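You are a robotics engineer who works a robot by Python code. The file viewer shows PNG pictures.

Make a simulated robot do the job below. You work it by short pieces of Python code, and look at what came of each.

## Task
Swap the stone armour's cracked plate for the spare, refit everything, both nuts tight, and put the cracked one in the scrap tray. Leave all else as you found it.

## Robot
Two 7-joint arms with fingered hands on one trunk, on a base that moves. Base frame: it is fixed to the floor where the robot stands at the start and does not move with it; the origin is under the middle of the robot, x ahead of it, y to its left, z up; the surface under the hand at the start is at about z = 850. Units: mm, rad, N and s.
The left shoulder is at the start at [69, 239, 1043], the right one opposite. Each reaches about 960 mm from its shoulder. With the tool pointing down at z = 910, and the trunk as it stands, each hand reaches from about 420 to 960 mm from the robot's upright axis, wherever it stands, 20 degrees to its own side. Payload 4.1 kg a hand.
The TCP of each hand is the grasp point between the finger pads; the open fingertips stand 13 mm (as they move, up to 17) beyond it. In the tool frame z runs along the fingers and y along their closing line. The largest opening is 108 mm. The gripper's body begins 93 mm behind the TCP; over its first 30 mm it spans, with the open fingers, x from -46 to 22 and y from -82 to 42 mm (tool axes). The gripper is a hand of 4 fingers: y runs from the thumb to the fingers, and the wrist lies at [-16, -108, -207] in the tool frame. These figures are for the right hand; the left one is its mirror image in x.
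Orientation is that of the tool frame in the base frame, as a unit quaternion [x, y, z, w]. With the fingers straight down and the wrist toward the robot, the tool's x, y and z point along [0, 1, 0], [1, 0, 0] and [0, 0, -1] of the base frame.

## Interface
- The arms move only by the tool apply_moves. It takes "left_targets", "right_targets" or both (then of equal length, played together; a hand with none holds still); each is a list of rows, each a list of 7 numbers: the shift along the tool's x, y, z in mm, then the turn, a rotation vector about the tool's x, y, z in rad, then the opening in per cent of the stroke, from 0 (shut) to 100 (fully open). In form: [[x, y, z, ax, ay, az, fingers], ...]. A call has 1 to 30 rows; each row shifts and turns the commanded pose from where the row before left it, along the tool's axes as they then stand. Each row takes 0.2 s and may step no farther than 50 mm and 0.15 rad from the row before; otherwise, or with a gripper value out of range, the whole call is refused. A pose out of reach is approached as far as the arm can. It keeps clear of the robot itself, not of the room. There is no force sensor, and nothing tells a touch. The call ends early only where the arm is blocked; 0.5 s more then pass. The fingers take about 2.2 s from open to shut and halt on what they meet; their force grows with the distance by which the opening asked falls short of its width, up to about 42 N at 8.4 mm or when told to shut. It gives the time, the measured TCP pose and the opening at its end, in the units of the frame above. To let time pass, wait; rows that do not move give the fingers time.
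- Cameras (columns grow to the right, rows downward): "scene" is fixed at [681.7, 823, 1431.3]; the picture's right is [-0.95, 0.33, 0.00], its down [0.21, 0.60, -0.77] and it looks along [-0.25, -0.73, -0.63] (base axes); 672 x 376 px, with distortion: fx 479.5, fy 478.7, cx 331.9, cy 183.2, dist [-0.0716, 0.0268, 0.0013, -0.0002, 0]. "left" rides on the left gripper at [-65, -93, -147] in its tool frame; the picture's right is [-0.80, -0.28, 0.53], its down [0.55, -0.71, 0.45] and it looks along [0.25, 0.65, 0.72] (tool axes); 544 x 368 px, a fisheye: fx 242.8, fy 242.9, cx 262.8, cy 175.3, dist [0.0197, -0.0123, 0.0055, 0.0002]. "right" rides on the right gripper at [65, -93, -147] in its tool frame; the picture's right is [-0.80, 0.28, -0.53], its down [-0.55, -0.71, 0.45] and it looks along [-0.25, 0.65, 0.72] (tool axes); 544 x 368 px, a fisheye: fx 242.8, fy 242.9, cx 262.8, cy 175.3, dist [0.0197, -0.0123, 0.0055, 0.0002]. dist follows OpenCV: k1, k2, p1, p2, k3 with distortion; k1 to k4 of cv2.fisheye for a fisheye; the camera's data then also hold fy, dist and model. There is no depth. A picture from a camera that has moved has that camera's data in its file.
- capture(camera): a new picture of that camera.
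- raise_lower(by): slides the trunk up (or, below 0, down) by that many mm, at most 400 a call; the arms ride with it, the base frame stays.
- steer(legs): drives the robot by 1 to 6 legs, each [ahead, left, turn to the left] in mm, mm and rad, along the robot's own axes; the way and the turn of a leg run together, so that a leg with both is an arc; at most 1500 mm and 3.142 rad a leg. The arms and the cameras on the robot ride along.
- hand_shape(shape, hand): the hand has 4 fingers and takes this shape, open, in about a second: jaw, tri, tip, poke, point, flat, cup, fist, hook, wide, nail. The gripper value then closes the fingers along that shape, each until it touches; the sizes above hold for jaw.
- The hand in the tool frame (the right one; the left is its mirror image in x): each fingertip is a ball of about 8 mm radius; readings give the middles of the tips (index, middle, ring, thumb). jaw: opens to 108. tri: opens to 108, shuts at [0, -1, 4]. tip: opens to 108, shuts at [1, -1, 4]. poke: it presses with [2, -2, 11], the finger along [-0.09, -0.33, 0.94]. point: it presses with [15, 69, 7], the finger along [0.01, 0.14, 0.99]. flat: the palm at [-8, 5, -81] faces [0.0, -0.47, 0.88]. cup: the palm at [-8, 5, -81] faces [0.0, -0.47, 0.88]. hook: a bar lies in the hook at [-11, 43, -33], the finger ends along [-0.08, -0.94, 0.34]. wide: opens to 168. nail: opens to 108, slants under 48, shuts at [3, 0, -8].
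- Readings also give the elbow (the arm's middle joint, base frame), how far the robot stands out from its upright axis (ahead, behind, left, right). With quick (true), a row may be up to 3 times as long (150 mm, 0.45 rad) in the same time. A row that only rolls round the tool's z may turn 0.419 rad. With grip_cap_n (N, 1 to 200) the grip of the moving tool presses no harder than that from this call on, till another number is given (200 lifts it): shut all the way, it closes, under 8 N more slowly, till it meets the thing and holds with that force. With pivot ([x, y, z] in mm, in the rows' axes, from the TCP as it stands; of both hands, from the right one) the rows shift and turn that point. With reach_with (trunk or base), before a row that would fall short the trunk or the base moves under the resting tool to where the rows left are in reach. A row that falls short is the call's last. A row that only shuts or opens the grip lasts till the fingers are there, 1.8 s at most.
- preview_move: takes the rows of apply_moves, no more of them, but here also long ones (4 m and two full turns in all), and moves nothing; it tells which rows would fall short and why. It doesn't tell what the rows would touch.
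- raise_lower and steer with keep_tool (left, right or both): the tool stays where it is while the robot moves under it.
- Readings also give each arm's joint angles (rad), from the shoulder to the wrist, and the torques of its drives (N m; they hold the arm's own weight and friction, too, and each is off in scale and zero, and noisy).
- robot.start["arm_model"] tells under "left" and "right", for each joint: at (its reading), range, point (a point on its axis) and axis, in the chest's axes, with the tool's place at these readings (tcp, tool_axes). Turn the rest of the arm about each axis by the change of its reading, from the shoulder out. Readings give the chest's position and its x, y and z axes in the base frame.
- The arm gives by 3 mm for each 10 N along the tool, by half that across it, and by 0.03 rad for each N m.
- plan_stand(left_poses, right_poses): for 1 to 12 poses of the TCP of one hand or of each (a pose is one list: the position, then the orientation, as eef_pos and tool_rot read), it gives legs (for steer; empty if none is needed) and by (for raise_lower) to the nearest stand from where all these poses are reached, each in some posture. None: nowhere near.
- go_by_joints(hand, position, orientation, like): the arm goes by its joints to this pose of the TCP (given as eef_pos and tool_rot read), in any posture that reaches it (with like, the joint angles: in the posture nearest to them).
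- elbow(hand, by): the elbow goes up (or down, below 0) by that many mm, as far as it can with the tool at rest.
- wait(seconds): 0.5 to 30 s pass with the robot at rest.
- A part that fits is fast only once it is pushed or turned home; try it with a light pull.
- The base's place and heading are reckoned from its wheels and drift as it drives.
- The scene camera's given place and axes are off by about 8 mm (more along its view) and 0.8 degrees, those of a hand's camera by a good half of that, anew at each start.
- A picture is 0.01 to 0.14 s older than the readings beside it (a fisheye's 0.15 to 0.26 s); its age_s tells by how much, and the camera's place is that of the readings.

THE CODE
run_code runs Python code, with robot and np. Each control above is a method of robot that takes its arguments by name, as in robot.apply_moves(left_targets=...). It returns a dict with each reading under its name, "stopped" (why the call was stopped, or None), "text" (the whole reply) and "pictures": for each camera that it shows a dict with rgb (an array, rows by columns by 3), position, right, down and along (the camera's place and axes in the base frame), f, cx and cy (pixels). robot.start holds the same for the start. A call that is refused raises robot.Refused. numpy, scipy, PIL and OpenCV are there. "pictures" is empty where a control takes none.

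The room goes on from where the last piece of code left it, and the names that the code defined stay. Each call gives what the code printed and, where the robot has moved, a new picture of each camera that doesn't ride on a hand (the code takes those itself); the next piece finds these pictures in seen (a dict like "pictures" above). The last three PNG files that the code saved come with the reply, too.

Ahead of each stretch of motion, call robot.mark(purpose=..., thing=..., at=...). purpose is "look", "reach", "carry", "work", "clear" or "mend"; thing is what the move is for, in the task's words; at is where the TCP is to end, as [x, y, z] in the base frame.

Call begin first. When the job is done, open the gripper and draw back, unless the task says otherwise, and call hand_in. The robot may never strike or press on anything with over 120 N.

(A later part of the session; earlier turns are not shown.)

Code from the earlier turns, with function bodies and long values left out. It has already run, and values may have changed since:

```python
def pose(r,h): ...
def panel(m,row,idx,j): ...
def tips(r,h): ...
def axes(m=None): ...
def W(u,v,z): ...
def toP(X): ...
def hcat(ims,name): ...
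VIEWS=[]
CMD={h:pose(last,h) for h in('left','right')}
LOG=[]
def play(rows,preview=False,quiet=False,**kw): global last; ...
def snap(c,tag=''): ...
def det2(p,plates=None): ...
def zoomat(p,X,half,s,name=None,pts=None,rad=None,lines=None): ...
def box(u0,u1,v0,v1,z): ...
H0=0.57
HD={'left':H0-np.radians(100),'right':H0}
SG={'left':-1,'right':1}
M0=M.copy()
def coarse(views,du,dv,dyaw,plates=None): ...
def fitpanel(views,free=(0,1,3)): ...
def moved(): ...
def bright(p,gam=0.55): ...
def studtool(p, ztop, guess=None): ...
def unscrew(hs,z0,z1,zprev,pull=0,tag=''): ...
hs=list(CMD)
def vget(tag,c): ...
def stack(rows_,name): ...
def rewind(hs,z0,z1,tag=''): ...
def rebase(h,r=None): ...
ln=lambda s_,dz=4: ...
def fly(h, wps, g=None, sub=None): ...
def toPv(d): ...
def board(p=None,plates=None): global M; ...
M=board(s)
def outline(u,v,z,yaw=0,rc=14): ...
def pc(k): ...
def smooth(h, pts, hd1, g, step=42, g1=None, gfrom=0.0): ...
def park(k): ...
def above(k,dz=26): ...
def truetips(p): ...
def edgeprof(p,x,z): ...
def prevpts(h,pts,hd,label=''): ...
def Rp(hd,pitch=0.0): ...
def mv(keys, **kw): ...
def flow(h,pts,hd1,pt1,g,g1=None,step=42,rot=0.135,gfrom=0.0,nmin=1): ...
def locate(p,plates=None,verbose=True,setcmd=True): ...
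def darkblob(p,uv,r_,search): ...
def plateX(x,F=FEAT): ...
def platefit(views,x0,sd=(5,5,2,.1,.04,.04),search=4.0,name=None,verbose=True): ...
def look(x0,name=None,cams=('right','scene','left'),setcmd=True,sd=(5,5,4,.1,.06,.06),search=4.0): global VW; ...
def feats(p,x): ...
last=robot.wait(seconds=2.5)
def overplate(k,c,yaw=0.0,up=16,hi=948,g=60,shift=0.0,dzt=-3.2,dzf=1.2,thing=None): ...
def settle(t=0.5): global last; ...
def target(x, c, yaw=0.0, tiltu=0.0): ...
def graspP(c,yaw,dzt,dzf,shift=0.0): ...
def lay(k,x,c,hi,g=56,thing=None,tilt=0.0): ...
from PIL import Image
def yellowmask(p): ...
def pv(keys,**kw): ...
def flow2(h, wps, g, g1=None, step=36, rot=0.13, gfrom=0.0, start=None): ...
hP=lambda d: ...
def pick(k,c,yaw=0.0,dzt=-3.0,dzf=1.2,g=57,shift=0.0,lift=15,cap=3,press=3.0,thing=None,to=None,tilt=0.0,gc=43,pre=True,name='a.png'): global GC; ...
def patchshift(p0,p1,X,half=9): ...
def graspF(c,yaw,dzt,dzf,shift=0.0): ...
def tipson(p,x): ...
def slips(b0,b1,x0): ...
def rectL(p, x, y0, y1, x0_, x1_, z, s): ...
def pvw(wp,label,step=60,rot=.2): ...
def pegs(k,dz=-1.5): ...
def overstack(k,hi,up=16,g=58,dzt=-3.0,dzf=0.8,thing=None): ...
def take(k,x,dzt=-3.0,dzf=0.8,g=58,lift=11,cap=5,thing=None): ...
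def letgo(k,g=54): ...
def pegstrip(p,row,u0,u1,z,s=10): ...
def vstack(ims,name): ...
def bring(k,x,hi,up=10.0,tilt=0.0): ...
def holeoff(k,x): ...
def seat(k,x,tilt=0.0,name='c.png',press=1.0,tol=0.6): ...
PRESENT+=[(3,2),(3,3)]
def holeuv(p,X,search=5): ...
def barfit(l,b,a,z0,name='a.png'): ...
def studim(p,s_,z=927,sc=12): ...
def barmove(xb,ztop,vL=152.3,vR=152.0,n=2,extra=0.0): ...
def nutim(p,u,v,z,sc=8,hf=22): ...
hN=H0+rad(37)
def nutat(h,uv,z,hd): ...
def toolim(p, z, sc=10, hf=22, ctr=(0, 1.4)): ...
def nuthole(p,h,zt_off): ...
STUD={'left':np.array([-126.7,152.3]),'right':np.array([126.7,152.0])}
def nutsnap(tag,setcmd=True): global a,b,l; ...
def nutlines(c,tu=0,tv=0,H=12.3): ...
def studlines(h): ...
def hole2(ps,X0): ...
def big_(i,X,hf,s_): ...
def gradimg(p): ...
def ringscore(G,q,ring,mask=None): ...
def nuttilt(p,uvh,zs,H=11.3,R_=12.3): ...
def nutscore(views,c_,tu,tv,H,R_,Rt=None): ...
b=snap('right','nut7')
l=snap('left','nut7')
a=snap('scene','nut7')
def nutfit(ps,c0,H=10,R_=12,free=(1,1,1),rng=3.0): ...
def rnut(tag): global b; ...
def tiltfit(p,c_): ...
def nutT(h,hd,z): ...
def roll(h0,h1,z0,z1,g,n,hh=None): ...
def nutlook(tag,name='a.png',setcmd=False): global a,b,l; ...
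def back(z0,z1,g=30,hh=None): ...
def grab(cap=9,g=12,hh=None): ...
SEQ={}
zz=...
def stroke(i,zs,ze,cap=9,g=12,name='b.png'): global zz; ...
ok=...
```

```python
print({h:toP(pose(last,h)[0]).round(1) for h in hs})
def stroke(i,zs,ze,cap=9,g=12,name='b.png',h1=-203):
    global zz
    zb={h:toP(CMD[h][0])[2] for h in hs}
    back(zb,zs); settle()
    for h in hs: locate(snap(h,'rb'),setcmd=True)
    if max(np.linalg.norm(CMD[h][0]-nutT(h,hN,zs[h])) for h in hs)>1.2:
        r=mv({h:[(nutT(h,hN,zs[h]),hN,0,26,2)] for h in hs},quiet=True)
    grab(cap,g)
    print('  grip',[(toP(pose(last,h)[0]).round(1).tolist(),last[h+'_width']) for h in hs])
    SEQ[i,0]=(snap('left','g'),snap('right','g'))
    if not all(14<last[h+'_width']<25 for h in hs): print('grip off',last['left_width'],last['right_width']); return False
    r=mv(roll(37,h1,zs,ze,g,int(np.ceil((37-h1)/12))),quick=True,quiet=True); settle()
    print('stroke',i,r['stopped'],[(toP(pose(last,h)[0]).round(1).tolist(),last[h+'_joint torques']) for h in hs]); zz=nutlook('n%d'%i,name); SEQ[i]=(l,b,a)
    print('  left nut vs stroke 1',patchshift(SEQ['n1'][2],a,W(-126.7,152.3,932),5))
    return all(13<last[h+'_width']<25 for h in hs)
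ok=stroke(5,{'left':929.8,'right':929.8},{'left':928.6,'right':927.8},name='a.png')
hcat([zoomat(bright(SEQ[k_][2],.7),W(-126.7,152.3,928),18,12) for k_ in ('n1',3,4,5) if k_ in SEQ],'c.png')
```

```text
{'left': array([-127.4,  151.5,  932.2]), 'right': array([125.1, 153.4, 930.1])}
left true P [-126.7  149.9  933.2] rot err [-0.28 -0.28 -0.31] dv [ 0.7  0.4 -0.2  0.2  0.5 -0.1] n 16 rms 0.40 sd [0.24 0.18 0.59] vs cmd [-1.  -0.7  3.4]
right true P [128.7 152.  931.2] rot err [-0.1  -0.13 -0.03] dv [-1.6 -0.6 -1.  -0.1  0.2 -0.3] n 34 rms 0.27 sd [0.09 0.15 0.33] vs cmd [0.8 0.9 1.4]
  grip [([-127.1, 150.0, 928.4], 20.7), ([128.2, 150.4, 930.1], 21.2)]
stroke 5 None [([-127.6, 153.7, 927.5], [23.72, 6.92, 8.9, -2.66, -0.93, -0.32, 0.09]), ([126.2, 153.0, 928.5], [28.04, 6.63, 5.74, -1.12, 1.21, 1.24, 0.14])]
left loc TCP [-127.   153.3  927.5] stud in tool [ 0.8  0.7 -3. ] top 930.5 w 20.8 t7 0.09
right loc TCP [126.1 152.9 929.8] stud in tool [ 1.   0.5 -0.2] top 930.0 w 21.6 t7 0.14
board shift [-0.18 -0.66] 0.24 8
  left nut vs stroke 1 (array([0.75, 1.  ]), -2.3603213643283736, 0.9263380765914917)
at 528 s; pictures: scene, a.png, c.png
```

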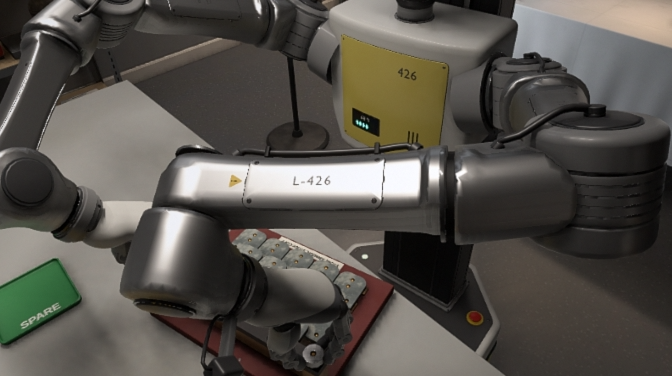

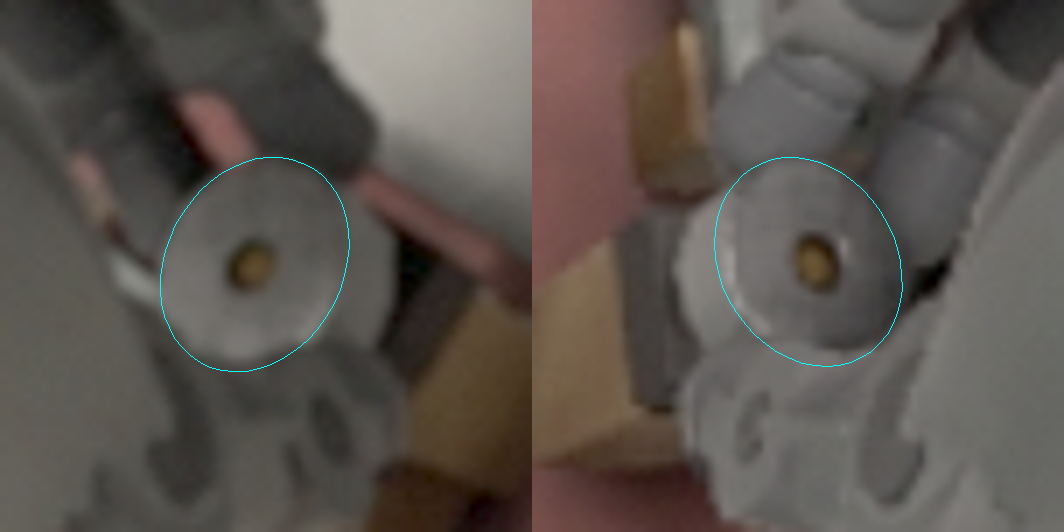

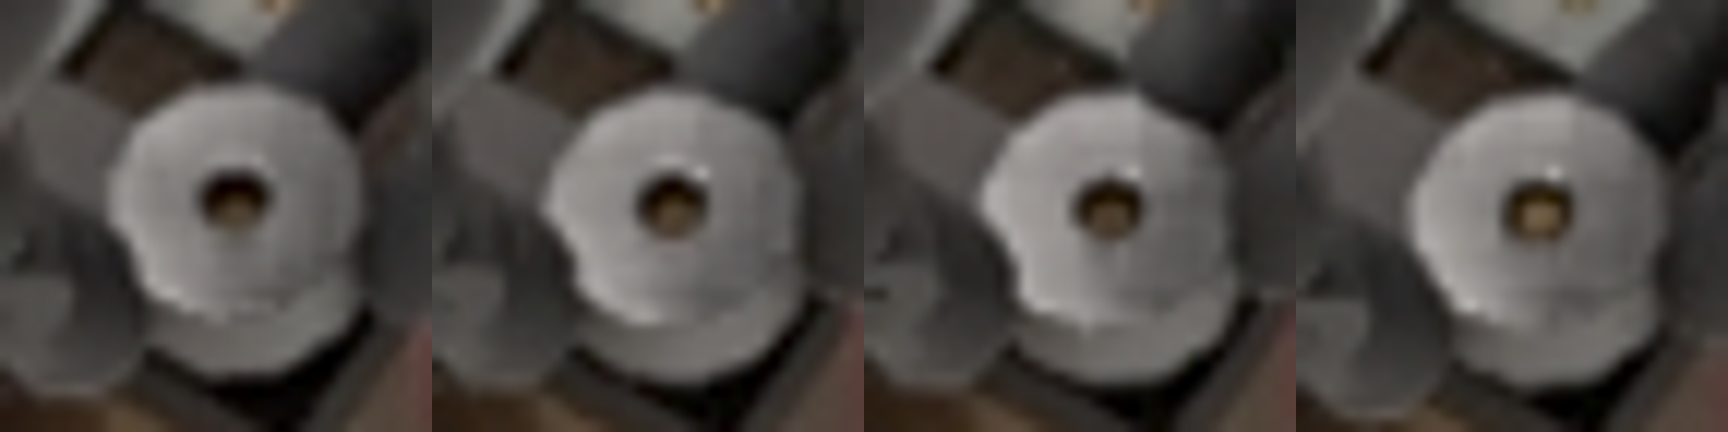

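```python
ok=stroke(6,{'left':929.8,'right':929.5},{'left':929.2,'right':927.8},name='a.png')
print([(i,VIEWS[i]['cam'],VIEWS[i]['tag'],VIEWS[i]['rd']['time']) for i in range(0,50)])
hcat([zoomat(bright(SEQ[k_][2],.7),W(-126.7,152.3,928),18,12) for k_ in (3,4,5,6) if k_ in SEQ],'c.png')
```

```text
too few rivets 0
too few rivets 0
  grip [([-126.8, 148.6, 928.8], 12.9), ([127.4, 149.2, 929.7], 13.6)]
grip off 12.9 13.6
[(0, 'left', 'tri', 1.8), (1, 'right', 'tri', 1.8), (2, 'left', 'pre', 4.6), (3, 'right', 'pre', 4.6), (4, 'scene', 'pre', 4.6), (5, 'left', 'drv', 7.1), (6, 'right', 'drv', 7.1), (7, 'scene', 'drv', 7.1), (8, 'left', 'h-100', 12.5), (9, 'right', 'h-100', 16.2), (10, 'left', 'h-205', 19.4), (11, 'right', 'h-205', 19.4), (12, 'scene', 'h-205', 19.4), (13, 'left', 'at nut', 21.2), (14, 'right', 'at nut', 21.2), (15, 'left', 'grip', 22.9), (16, 'right', 'grip', 22.9), (17, 'left', 't1', 27.2), (18, 'right', 't1', 27.2), (19, 'scene', 'slip', 27.2), (20, 'left', 'slip', 27.2), (21, 'right', 'slip', 27.2), (22, 'left', 're', 34.9), (23, 'right', 're', 34.9), (24, 'scene', 're', 34.9), (25, 'right', 'free', 44.1), (26, 'right', 'free', 47.9), (27, 'left', 'at nut2', 51.1), (28, 'right', 'at nut2', 51.1), (29, 'left', 'at nut2b', 51.1), (30, 'right', 'at nut2b', 51.1), (31, 'scene', 'at nut2b', 51.1), (32, 'left', 'g8', 53.5), (33, 'right', 'g8', 53.5), (34, 'left', 'back', 55.6), (35, 'right', 'back', 55.6), (36, 'scene', 'back', 55.6), (37, 'left', 'low', 58.5), (38, 'right', 'low', 58.5), (39, 'scene', 'low', 58.5), (40, 'left', 'u1', 63.5), (41, 'right', 'u1', 63.5), (42, 'scene', 'u1', 63.5), (43, 'left', 'u2', 66.8), (44, 'right', 'u2', 66.8), (45, 'scene', 'u2', 66.8), (46, 'left', 'u2r', 66.8), (47, 'right', 'u2r', 66.8), (48, 'left', 'r2', 72.6), (49,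 'right', 'r2', 72.6)]
at 537 s; pictures: scene, c.png
```

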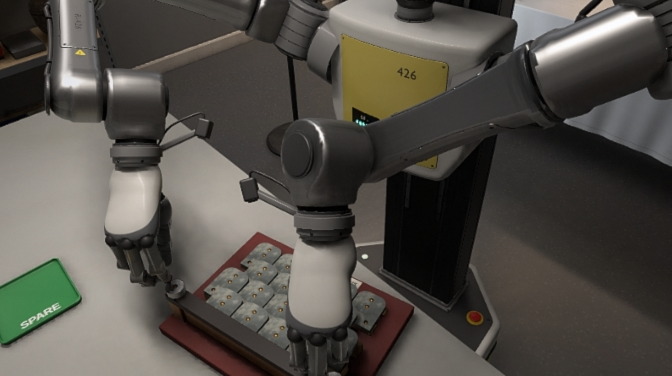

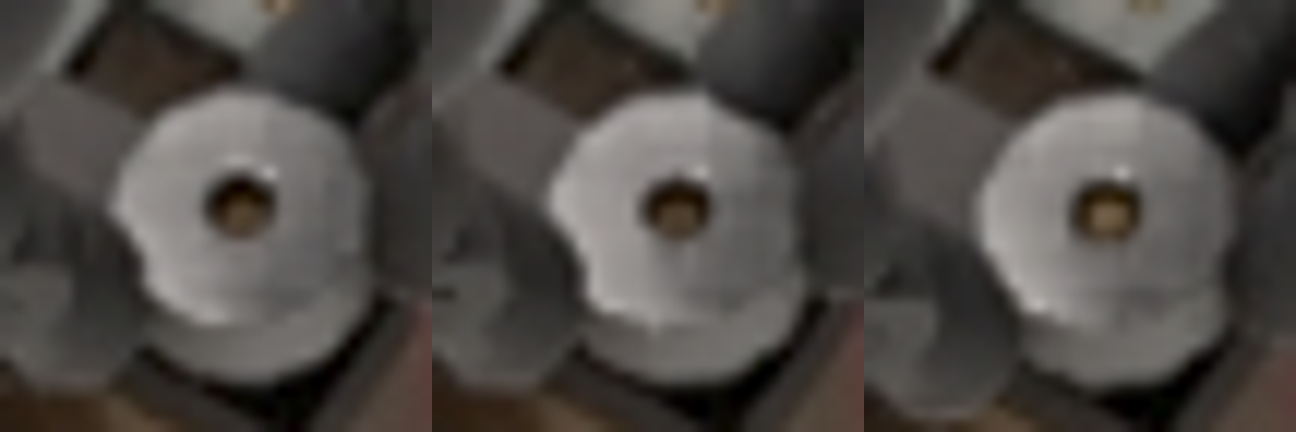

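```python
a=snap('scene','m3'); b=snap('right','m3'); l=snap('left','m3')
Image.fromarray(a['rgb'][150:,80:480]).resize((1200,678),Image.LANCZOS).save('a.png')
hcat([Image.fromarray(bright(p,.7)['rgb']).resize((816,552),Image.LANCZOS) for p in (l,b)],'b.png')
for r_ in LOG[-5:]: print(r_['time'],r_['stopped'],[(toP(pose(r_,h)[0]).round(1).tolist(),r_[h+'_width']) for h in hs])
```

```text
523.2 None [([-127.1, 150.0, 928.4], 20.7), ([128.2, 150.4, 930.1], 21.2)]
527.7 None [([-127.9, 153.8, 927.6], 20.9), ([126.2, 153.1, 928.8], 21.2)]
529.9 None [([-128.4, 153.3, 927.6], 31.0), ([126.8, 152.7, 928.5], 33.8)]
534.1 None [([-127.2, 149.0, 928.5], 31.0), ([127.1, 150.7, 929.4], 32.6)]
536.9 None [([-126.8, 148.6, 928.8], 12.9), ([127.4, 149.2, 929.7], 13.6)]
at 537 s; pictures: a.png, b.png
```

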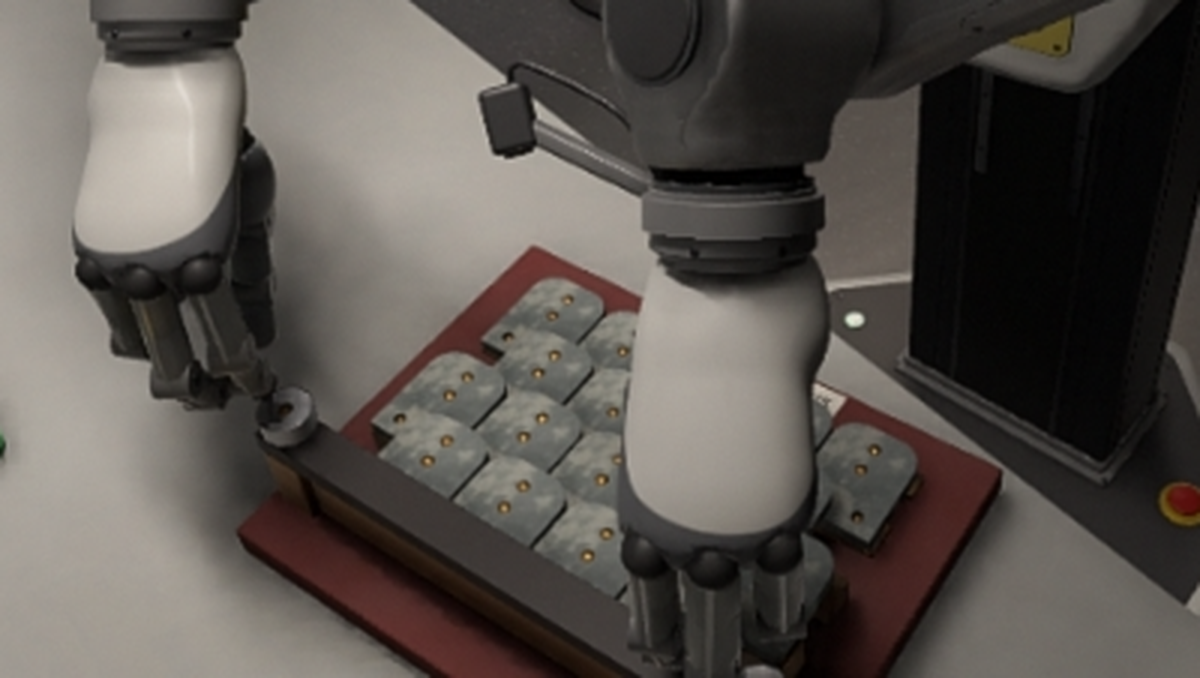

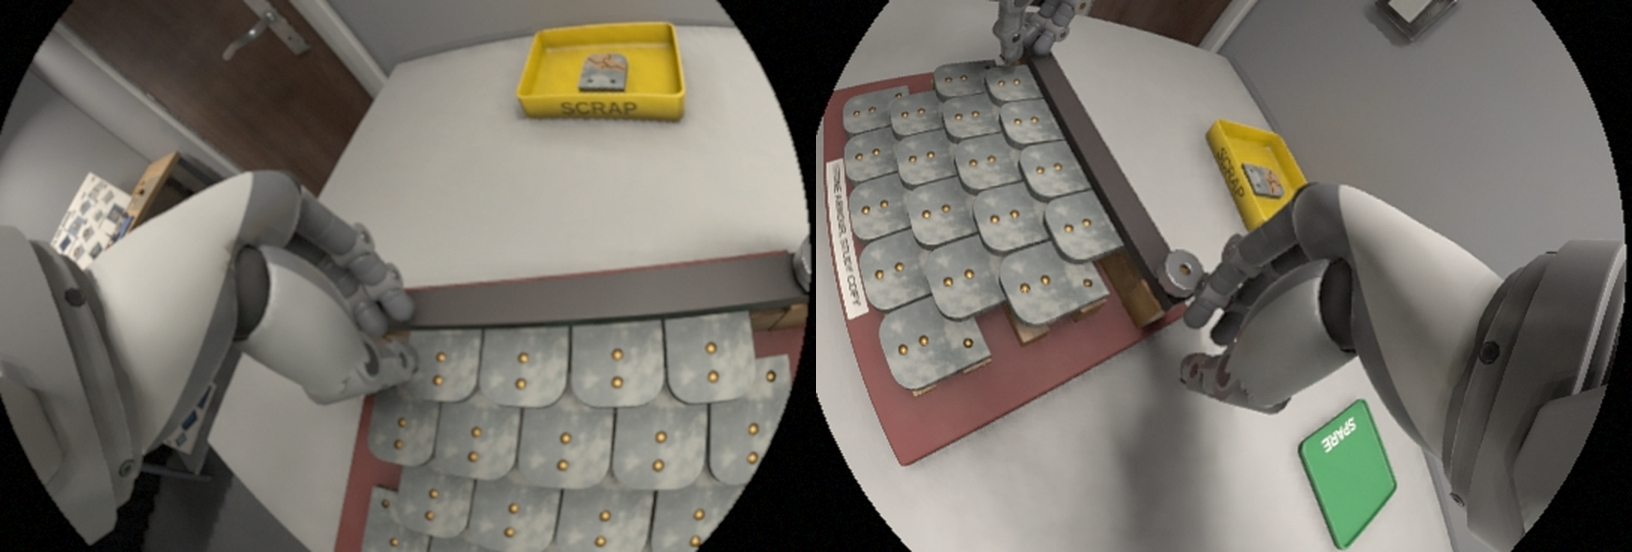

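```python
Mprev=M.copy()
for p in (l,b): p['dv']=None
s_,m=coarse([a,b,l],np.arange(-60,0,3.),np.arange(-5,46,3.),np.radians([-3,-1.5,0,1.5,3]))
print(s_,toPv(m[:3]-M[:3]),np.degrees(m[3]-M[3]))
M=m
s_,m=coarse([a,b,l],np.arange(-3,3.1,1.),np.arange(-3,3.1,1.),np.radians([-1,-.5,0,.5,1])); M=m
for it in range(2):
    det2(a,PRESENT); m,e=fitpanel([a]); M=m
print(len(a['obs']),e,'moved from origin',moved(),'from prev',toPv(M[:3]-Mprev[:3]),np.degrees(M[3]-Mprev[3]))
for p in (l,b): locate(p,setcmd=True)
hcat([zoomat(bright(a,.7),W(0,100,900),110,4,pts=np.array([panel(M,*k) for k in a['obs']]),rad=2,lines=[box(-140,140,141,163,915.3)]),zoomat(bright(b,.7),W(126,152,925),60,7,lines=nutlines((*STUD['right'],930),0,0,10))],'a.png')
for h in hs: print(h,toP(truetips(l if h=='left' else b)).round(1) if h=='right' else toP(tips(last,h)).round(1))
```

```text
1477.884999724469 [-42.  13.   0.] -1.5000000000000022
18 0.1922172032722263 moved from origin (np.float64(-60.7), np.float64(-0.7), np.float64(-0.98)) from prev [-41.56  14.6    0.  ] -0.6747986229879476
left true P [-86.7 133.5 929.2] rot err [-0.21  0.4   0.4 ] dv [ 1.   0.4  0.4 -0.1  1.   0.1] n 20 rms 0.32 sd [0.15 0.15 0.31] vs cmd [-0.8 -0.9 -0.6]
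right true P [167.2 138.1 929.3] rot err [ 0.33 -0.09  0.16] dv [ 1.5  1.2 -0.4 -0.3  0.1  0.1] n 34 rms 0.23 sd [0.11 0.17 0.34] vs cmd [-0.4 -0.  -0.2]
left [[ -85.6  148.1  924.9]
 [-102.1  140.   924.4]
 [-106.1  110.9  988.3]
 [ -78.9  120.2  925.4]]
right [[151.6 144.1 925.6]
 [168.3 155.7 923.9]
 [175.2 125.7 926.4]]
at 537 s; pictures: a.png
```

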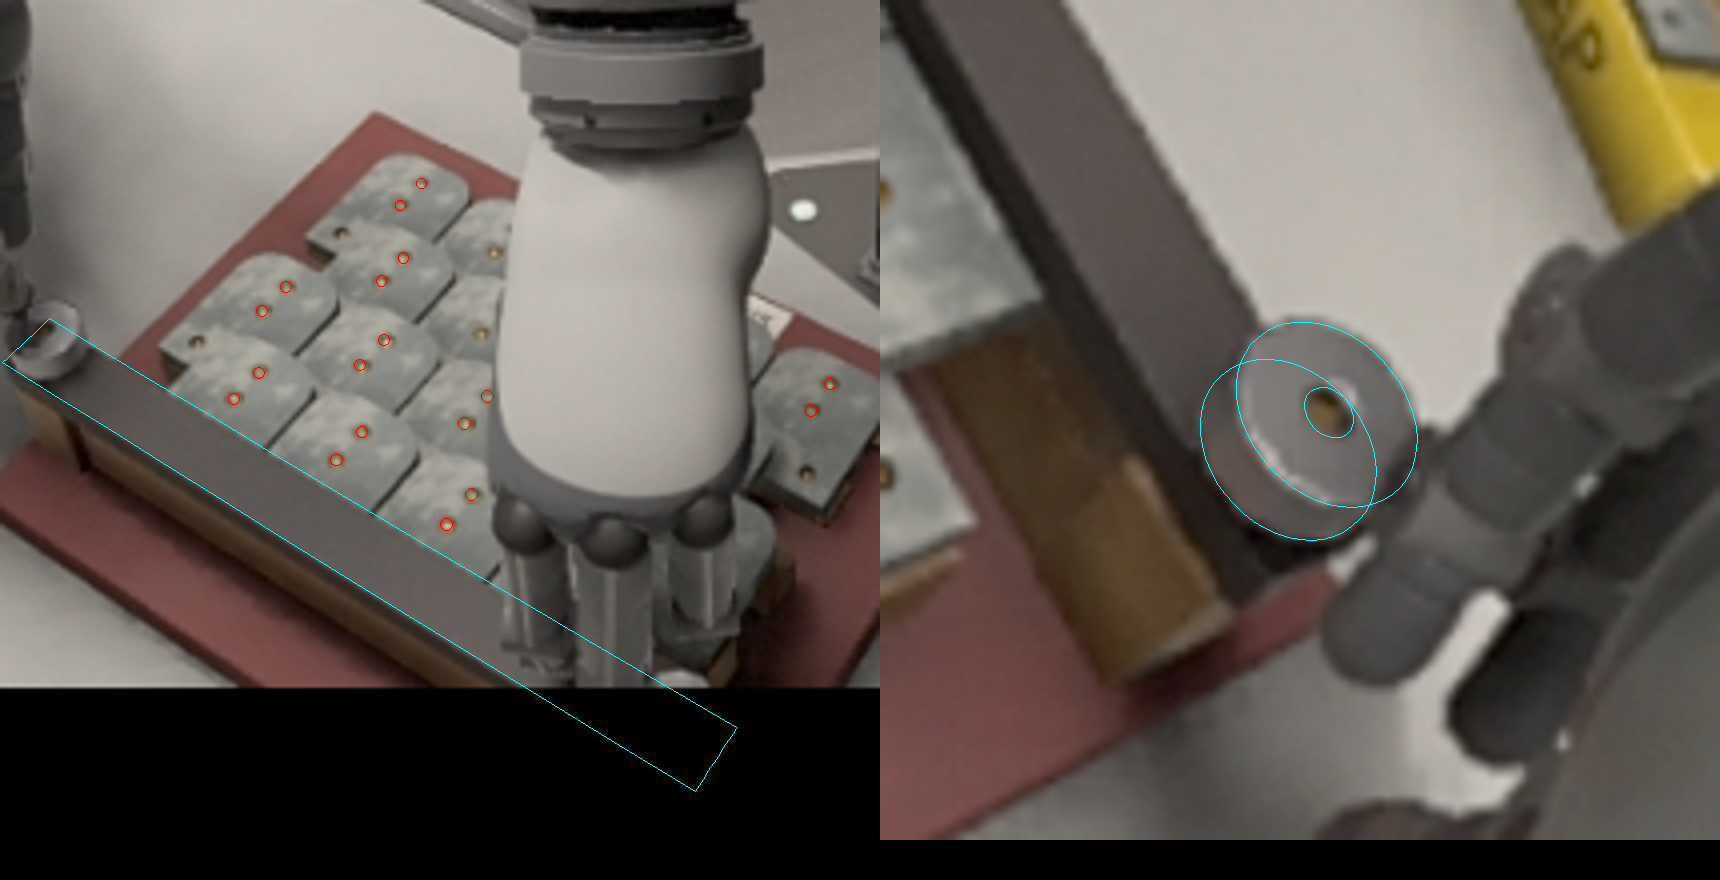

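```python
robot.mark(purpose='mend',thing='stone armour board',at=W(101,152,916).tolist())
kk={}
for h in hs:
    t0=CMD[h][0]; X=W(SG[h]*101,152,934)
    kk[h]=[(t0+[0,0,10],hN,0,14,1),(t0+[0,0,20],hN,0,24,1)]
kk['left']+=[(W(-101,152,948),hP(0),0,32,4),(W(-101,152,934),hP(0),0,32,1)]
kk['right']+=[(W(101,152,952),hP(0),0,32,4),(W(101,152,934),hP(0),0,32,1)]
t=pv(kk); print(t)
if 'every row' in t:
    r=mv(kk); settle()
    b=snap('right','m4'); l=snap('left','m4'); a=snap('scene','m4')
    for p in (l,b): locate(p,setcmd=True)
    board(a)
    hcat([zoomat(bright(p,.6),W(s_*115,152,925),50,6) for p,s_ in ((b,-1),(l,1))],'a.png')
```

```text
every row is in reach
t=539.6 left: P[-103.3  151.9  934.5] hd -0.0 err [-1.5  1.8  0.5] [-0.5  -1.03 -0.04] w 34.5 elbow [ 232.  629. 1280.] q [2.159, 1.264, -2.162, 2.388, 1.035, -0.99, 1.822] stop None
    tips [[-9.4, 24.5, 3.7], [9.5, 24.9, 3.7]] [2.4, -24.6, 2.9] tau [16.94, -0.1, 7.86, -2.65, -1.23, -0.12, 0.07]
t=539.6 right: P[102.1 152.6 935.8] hd 0.1 err [ 1.2 -0.5  1.8] [-0.1  -0.21  0.06] w 32.7 elbow [ 734.   17. 1301.] q [2.164, 0.744, -1.906, 1.758, -1.651, 0.93, -1.719] stop None
    tips [[9.8, 24.8, 3.8], [-10.1, 24.0, 5.1]] [-1.8, -25.1, 3.1] tau [24.12, 6.18, 7.27, -1.98, 0.24, -0.1, 0.01]
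left true P [-102.9  152.6  935.1] rot err [ 0.5  -0.37  0.1 ] dv [0.7 0.1 0.6 0.5 0.3 0.1] n 26 rms 0.37 sd [0.17 0.16 0.43] vs cmd [-1.9  0.6  1.1]
right true P [102.  153.  934.4] rot err [-0.04  0.02  0.11] dv [ 0.   0.3 -1.2  0.1  0.2  0. ] n 24 rms 0.34 sd [0.18 0.16 0.43] vs cmd [1.  1.  0.4]
board shift [ 0.03 -0.06] 0.04 18
at 540 s; pictures: scene, a.png
```

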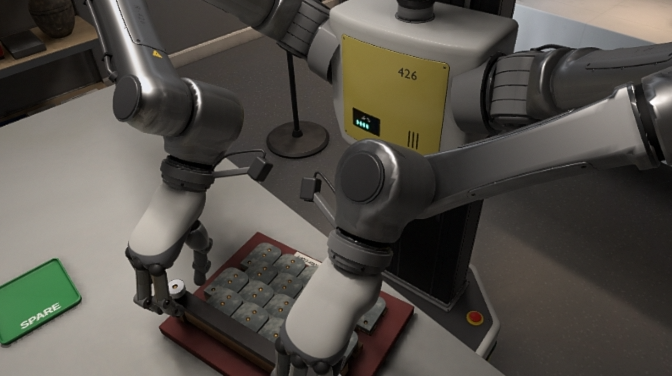

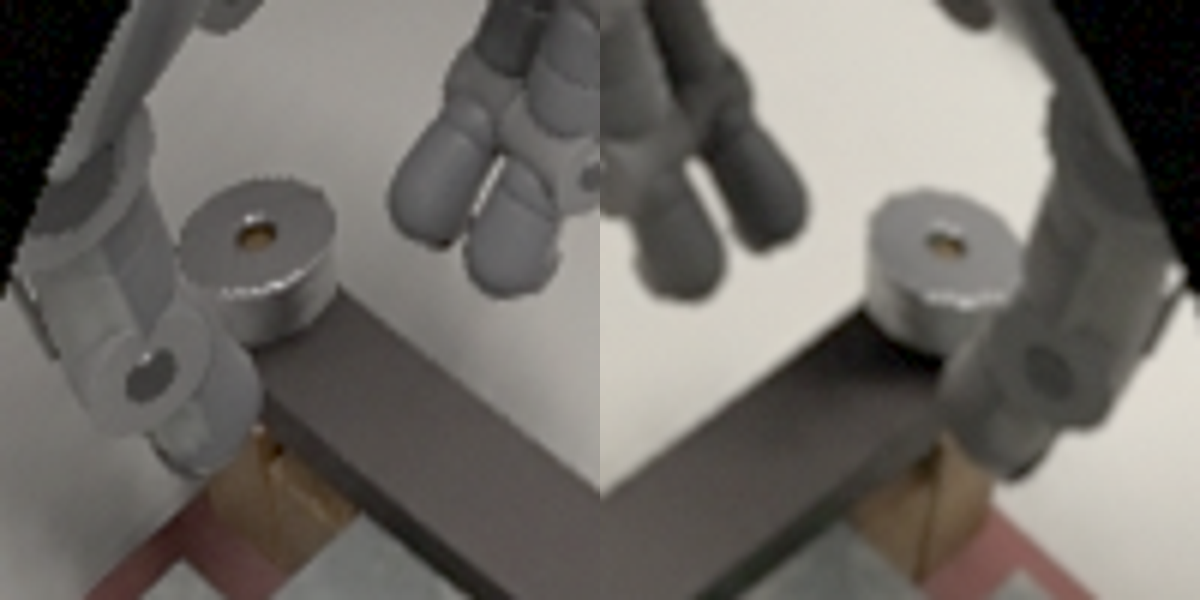

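```python
G={h:W(SG[h]*101,152,916.3) for h in hs}
r=mv({h:[(G[h]+[0,0,6],hP(0),0,32,1),(G[h],hP(0),0,32,2)] for h in hs},quiet=True)
r=play({h:[[0,0,0,0,0,0,10]] for h in hs},grip_cap_n=14)
Uo,Vo=axes(M0); W0=lambda u,v,z: np.array([M0[0],M0[1],z])+u*Uo+v*Vo
T={h:W0(SG[h]*101+1.5,152,916.3) for h in hs}
robot.mark(purpose='mend',thing='stone armour board',at=T['right'].tolist())
f=[.05,.14,.27,.42,.58,.73,.86,.95,1.0]
kk={h:[(G[h]+(T[h]-G[h])*f_,M[3]+(M0[3]-M[3])*f_,0,10,1) for f_ in f] for h in hs}
t=pv(kk); print(t)
if 'every row' in t and all(14<last[h+'_width']<24 for h in hs):
    r=mv(kk); settle()
    a=snap('scene','m5'); b=snap('right','m5'); l=snap('left','m5')
    Mprev=M.copy(); M=M0.copy()
    s_,m=coarse([a,b,l],np.arange(-18,7,2.),np.arange(-8,9,2.),np.radians([-2,-1,0,1,2])); M=m
    for it in range(2):
        det2(a,PRESENT); m,e=fitpanel([a]); M=m
    print(len(a['obs']),e,'moved from origin',moved())
    for p in (l,b): locate(p,setcmd=False)
```

```text
t=543.4 left: P[-101.1  150.8  914.3] hd 0.1 err [-1.  -0.6 -2. ] [-0.3  -0.36  0.06] w 20.3 elbow [ 240.  630. 1269.] q [2.11, 1.244, -2.162, 2.395, 0.977, -0.998, 1.864] stop None
    tips [[-9.5, 17.2, 4.3], [9.8, 16.3, 3.6]] [0.3, -16.5, 1.9] tau [18.56, 0.97, 8.8, -1.91, -1.2, 0.16, 0.1]
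t=543.4 right: P[101.  151.2 916.2] hd 0.1 err [-0.6 -0.5 -0.1] [-0.1  -0.21  0.06] w 18.7 elbow [ 739.   25. 1294.] q [2.142, 0.724, -1.915, 1.77, -1.695, 0.92, -1.672] stop None
    tips [[10.8, 16.4, 3.2], [-9.5, 16.7, 3.8]] [0.3, -17.0, 3.3] tau [25.52, 5.38, 8.42, -1.29, 0.87, -0.27, 0.05]
every row is in reach
t=545.7 left: P[-42.1 151.  917.6] hd 0.7 err [-2.   1.   1.3] [-0.25 -0.26 -0.3 ] w 14.5 elbow [ 304.  607. 1280.] q [2.117, 1.073, -2.103, 2.346, 1.037, -1.037, 1.974] stop None
    tips [[-10.5, 14.1, 3.9], [9.4, 14.7, 4.1]] [0.0, -12.7, 1.4] tau [19.28, 0.51, 9.33, -0.85, -0.95, 1.29, 0.32]
t=545.7 right: P[159.  153.5 915.1] hd 0.6 err [-3.3  1.1 -1.2] [-0.05 -0.1  -0.4 ] w 14.9 elbow [ 756.  -30. 1289.] q [2.122, 0.864, -1.957, 1.826, -1.717, 0.867, -1.761] stop None
    tips [[9.4, 11.1, 3.0], [-10.1, 13.2, 3.2]] [-0.2, -14.2, 2.8] tau [23.01, 5.01, 5.79, -2.25, -0.03, 0.62, -0.15]
20 0.18174971815317048 moved from origin (np.float64(-8.1), np.float64(-0.6), np.float64(-1.39))
left true P [-93.8 150.7 917.4] rot err [ 0.54  0.18 -0.26] dv [ 1.5 -0.  -0.1  0.8  0.1  0. ] n 26 rms 0.52 sd [0.12 0.1  0.37] vs cmd [-0.6  0.3  1.1]
right true P [106.6 154.3 916.2] rot err [ 0.32  0.29 -0.36] dv [0.9 0.3 1.1 0.4 0.1 0.1] n 22 rms 0.50 sd [0.11 0.12 0.43] vs cmd [-2.1 -1.  -0.1]
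at 547 s; pictures: scene
```

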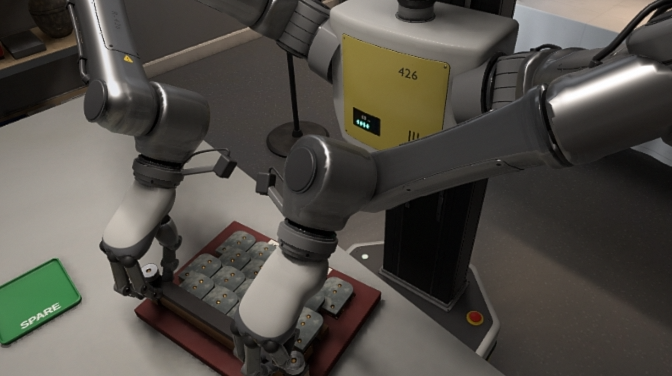

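```python
hcat([zoomat(bright(p,.6),W(s_*105,152,918),50,5) for p,s_ in ((b,-1),(l,1),(l,-1),(b,1))],'a.png')
Image.fromarray(a['rgb'][170:,80:480]).resize((1200,618),Image.LANCZOS).save('b.png')
```

```text
at 547 s; pictures: a.png, b.png
```

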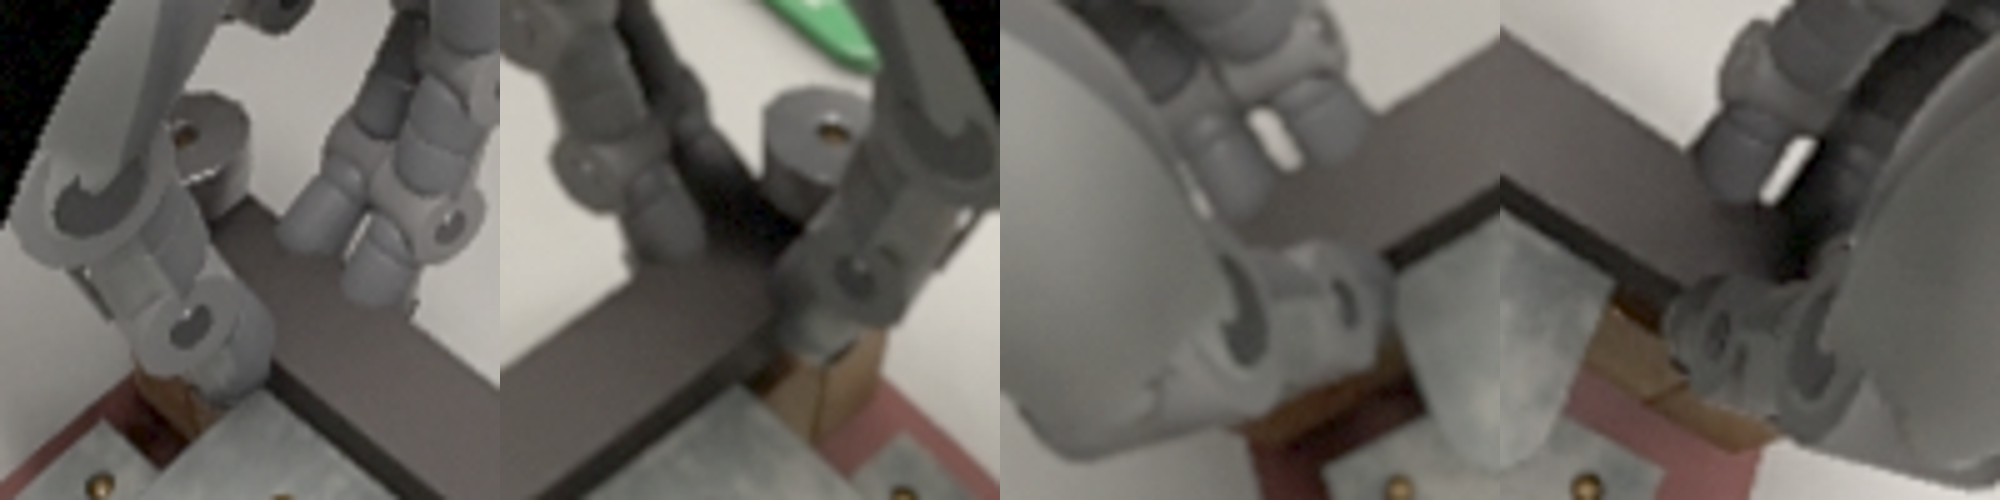

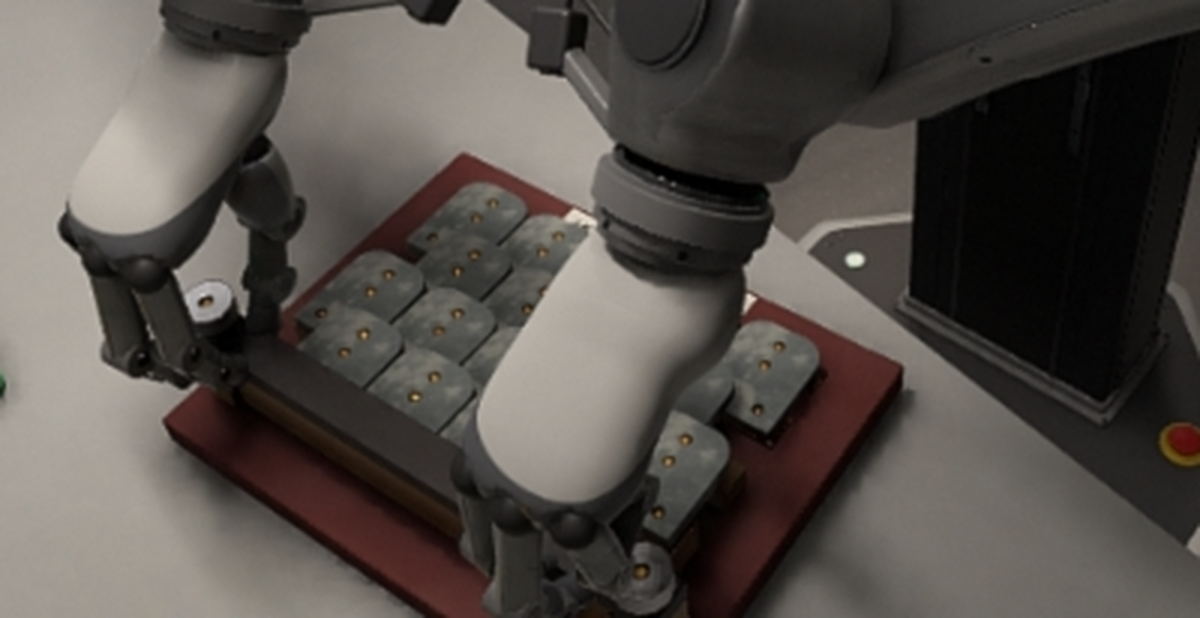

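```python
a=snap('scene','s'); l=snap('left','s'); b=snap('right','s')
Image.fromarray(a['rgb']).resize((1344,752),Image.LANCZOS).save('a.png')
hcat([Image.fromarray(bright(p,.7)['rgb']).resize((816,552),Image.LANCZOS) for p in (l,b)],'b.png')
for p in (l,b): locate(p)
print(moved(), M, np.degrees(M[3]-H0), np.degrees(hN-M[3]))
print(last['text'])
```

```text
left true P [-93.8 150.7 917.4] rot err [ 0.55  0.18 -0.26] dv [ 1.5 -0.  -0.1  0.8  0.   0. ] n 26 rms 0.51 sd [0.12 0.1  0.37] vs cmd [-0.6  0.3  1.1]
right true P [106.6 154.3 916.2] rot err [ 0.31  0.3  -0.36] dv [0.9 0.3 1.1 0.4 0.1 0.2] n 22 rms 0.50 sd [0.11 0.12 0.43] vs cmd [-2.1 -1.  -0.1]
(np.float64(-8.1), np.float64(-0.6), np.float64(-1.39)) [596.14 330.43 879.94   0.66  45.93  37.98   8.05  12.94] 5.429274093475234 31.570725906524775
time: 546.5
left_eef_pos: [655.4, 497.2, 917.5]
left_tool_rot: [0.429, 0.903, -0.001, 0.004]
left_width: 14.7
left_shape: tri
left_fingertips: [[-8.2, 14.5, 4.2], [10.5, 13.8, 3.5], [27.7, -4.4, -71.8], [0.0, -12.7, 1.4]]
left_joint angles: [2.117, 1.073, -2.101, 2.346, 1.037, -1.037, 1.976]
left_joint torques: [18.85, 0.77, 9.19, -1.18, -1.14, 1.38, 0.27]
left_elbow: [307.4, 607.8, 1282.4]
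right_eef_pos: [782.4, 341.4, 915.1]
right_tool_rot: [0.431, 0.903, 0.001, 0.001]
right_width: 14.8
right_shape: tri
right_fingertips: [[9.4, 11.1, 3.0], [-8.9, 12.7, 2.4], [-27.6, -3.9, -70.6], [-0.2, -14.2, 2.8]]
right_joint angles: [2.122, 0.864, -1.958, 1.824, -1.717, 0.869, -1.759]
right_joint torques: [23.06, 4.64, 6.08, -2.23, -0.03, 0.58, -0.08]
right_elbow: [756.3, -29.7, 1289.2]
trunk travel left (down, up): [-551.0, 389.0]
robot x, y, heading: [240.7, 59.2, 0.57]
stands out: [666.0, 289.0, 509.0, 427.0]
chest position: [242.6, 65.7, 1043.6]
chest axes: [[0.8424, 0.5388, -0.0037], [-0.5388, 0.8424, -0.0016], [0.0023, 0.0033, 1.0]]
at 547 s; pictures: a.png, b.png
```

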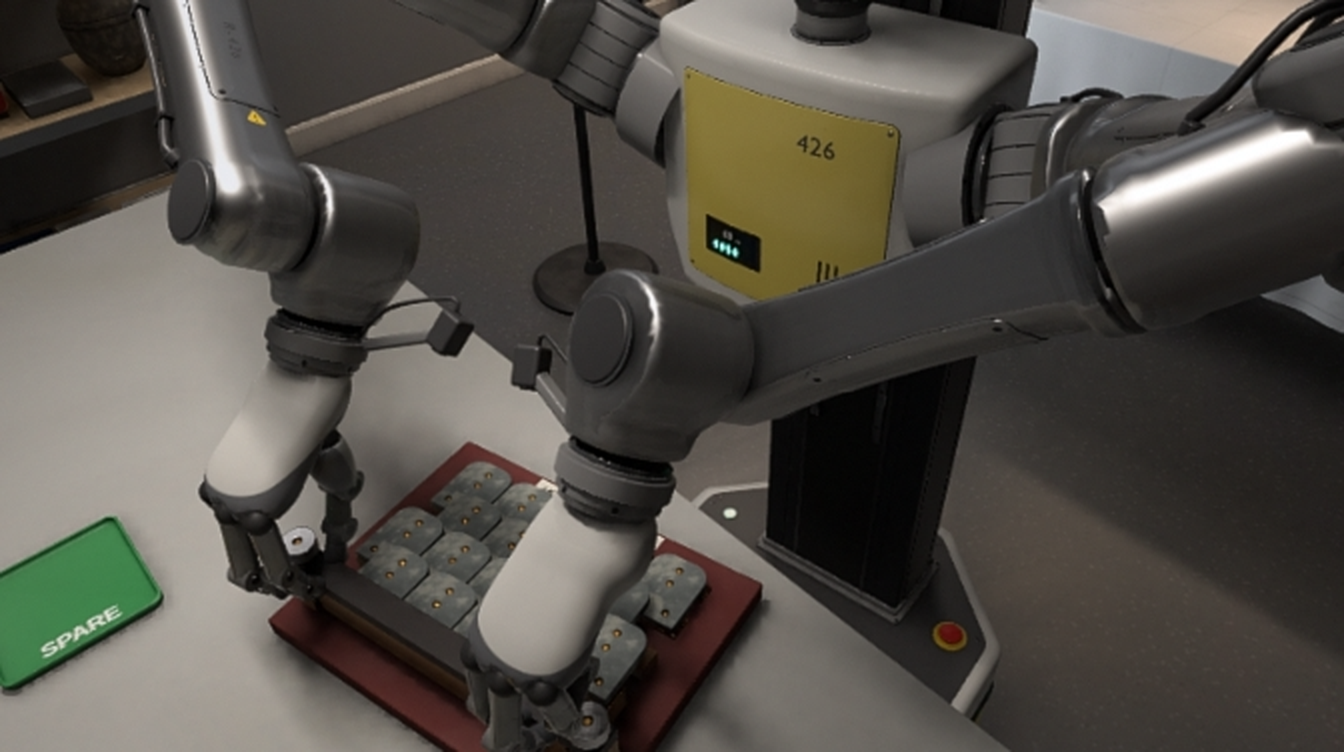

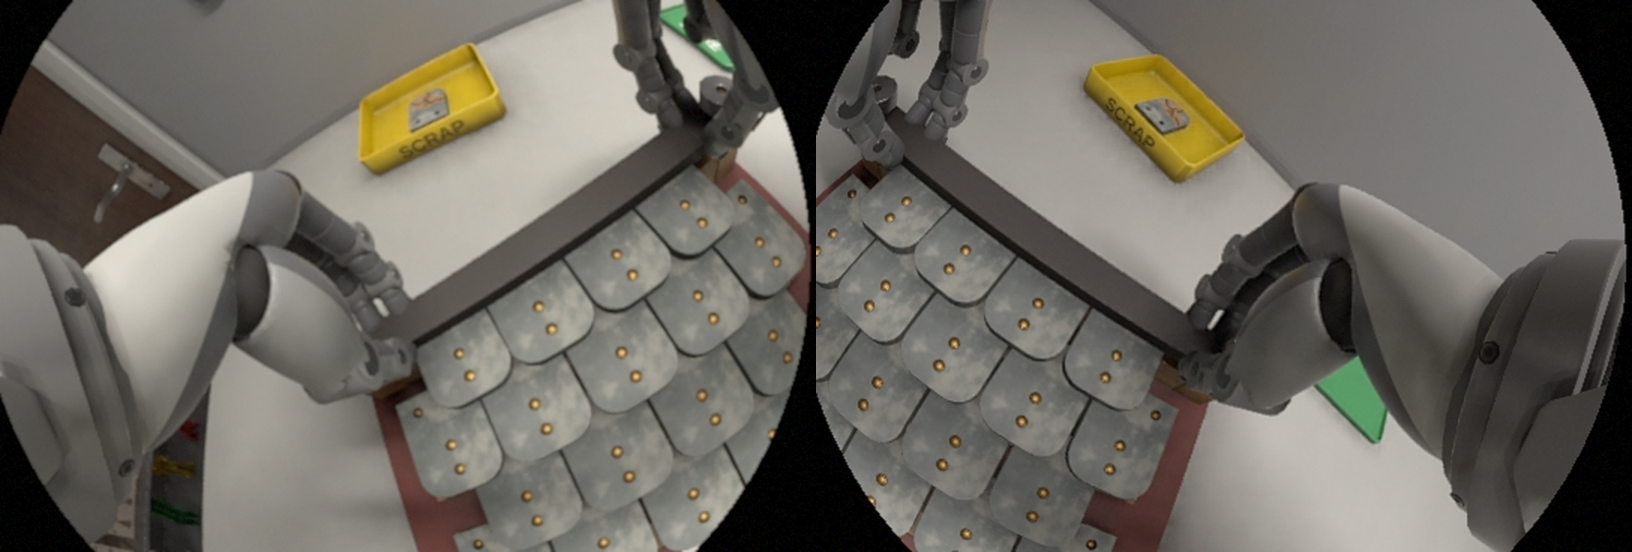

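```python
robot.mark(purpose='clear',thing='bar',at=[float(x) for x in CMD['right'][0]+[0,0,30]])
r=play({h:[[0,0,-1,0,0,0,27]] for h in hs},quiet=True)
robot.mark(purpose='reach',thing='nuts',at=[float(x) for x in nutT('right',hN,944)])
keys={}
for h in hs:
    p0=CMD[h][0]; up=p0.copy(); up[2]=938
    up2=p0+(nutT(h,hN,947)-p0)*0.15; up2[2]=947
    e=nutT(h,hN,946)
    keys[h]=[(up,HD[h],0,30,2),(up2,HD[h]+(hN-HD[h])*.15,0,32,1),(e,hN,0,32,4)]
print(pv(keys))
r=mv(keys); settle()
board()
for h in hs: locate(snap(h,'over'))
zz=nutlook('over','b.png',setcmd=True)
```

```text
every row is in reach
t=550.3 left: P[-124.3  150.1  943.4] hd 31.6 err [ 0.4 -1.4 -2.6] [-0.9   0.16  0.06] w 36.1 elbow [ 318.  576. 1316.] q [2.241, 0.998, -2.103, 2.29, 1.391, -1.269, 2.293] stop None
    tips [[-8.6, 23.7, 5.0], [9.3, 25.5, 4.2]] [1.7, -25.7, 3.0] tau [18.68, 2.35, 7.16, -3.47, -1.27, -0.39, 0.1]
t=550.3 right: P[128.1 151.5 946.2] hd 31.9 err [ 0.4 -0.   0.2] [-0.45  0.08  0.31] w 32.8 elbow [ 782. -105. 1247.] q [1.97, 1.068, -1.822, 1.772, -1.382, 0.7, -2.704] stop None
    tips [[9.2, 24.3, 4.2], [-9.5, 25.2, 3.6]] [-2.1, -24.3, 2.3] tau [24.85, 2.83, 9.15, -1.77, 1.07, -0.53, 0.1]
board shift [-0.09 -0.02] 0.01 22
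left true P [-124.8  150.1  944.4] rot err [-0.45 -0.25  0.25] dv [0.  0.5 1.  0.4 0.  0.2] n 16 rms 0.49 sd [0.25 0.25 0.59] vs cmd [ 0.9 -0.5 -1.6]
right true P [127.4 151.3 946.2] rot err [-0.49 -0.2   0.31] dv [-0.5  0.3 -0.1 -0.   0.2 -0. ] n 34 rms 0.30 sd [0.14 0.18 0.39] vs cmd [-0.4  0.1  0.2]
left loc TCP [-124.8  150.1  944.4] stud in tool [ 0.5  3.  14.1] top 930.25 w 36.1 t7 0.03
right loc TCP [127.4 151.3 946.2] stud in tool [ 0.2  1.2 16.7] top 929.5 w 32.8 t7 0.06
board shift [-0.11 -0.01] -0.01 22
at 551 s; pictures: scene, b.png
```

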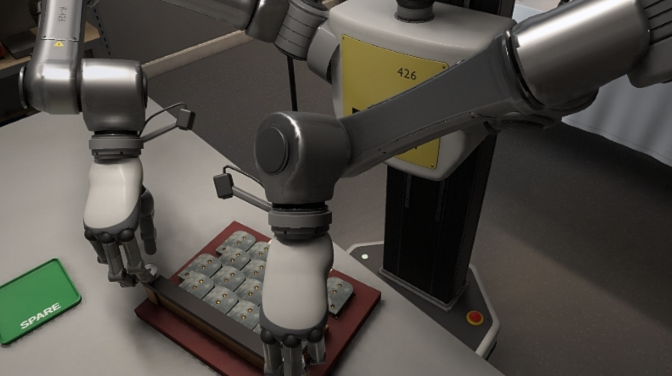

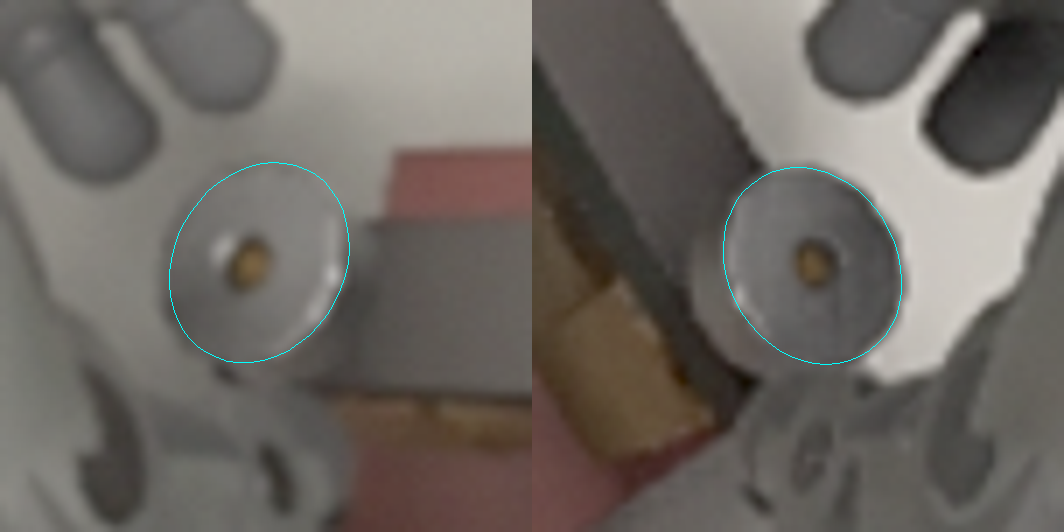

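```python
SEQ['over6']=(l,b,a)
zs={h:930.0 for h in hs}; ze={'left':929.7,'right':928.5}
robot.mark(purpose='reach',thing='nuts',at=[float(x) for x in nutT('right',hN,930)])
r=mv({h:[(nutT(h,hN,935),hN,0,31,1),(nutT(h,hN,zs[h]),hN,0,29,1)] for h in hs},quiet=True)
robot.mark(purpose='work',thing='nuts',at=[float(x) for x in nutT('right',hN,929)])
grab(9,12)
print([(toP(pose(last,h)[0]).round(1).tolist(),last[h+'_width'],last[h+'_fingertips']) for h in hs])
g_=[snap(h,'g6') for h in hs]; SEQ['g6']=g_
for p in g_: locate(p,setcmd=False)
hcat([zoomat(bright(p,.6),W(*STUD[p['cam']],926),45,6) for p in g_],'b.png')
board()
```

```text
[([-125.5, 150.3, 929.3], 20.2, [[-8.7, 18.0, 5.0], [9.5, 19.1, 4.1], [26.3, -6.6, -66.4], [0.4, -15.5, 1.4]]), ([127.5, 150.8, 928.5], 19.2, [[9.6, 16.2, 3.9], [-10.8, 16.4, 3.8], [-27.3, -6.7, -66.0], [0.0, -16.7, 3.4]])]
left true P [-125.9  150.3  930.7] rot err [ 0.46 -0.55  0.18] dv [-0.2  0.3  1.4  0.4 -0.2  0.1] n 16 rms 0.53 sd [0.2  0.19 0.62] vs cmd [-0.2 -0.2  0.7]
right true P [127.  150.9 928.1] rot err [-0.1   0.04 -0.18] dv [-0.2  0.5 -0.4 -0.   0.2 -0. ] n 34 rms 0.32 sd [0.1  0.16 0.33] vs cmd [-0.9 -0.3 -1.9]
board shift [-0.09 -0.02] 0.0 22
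at 553 s; pictures: scene, b.png
```

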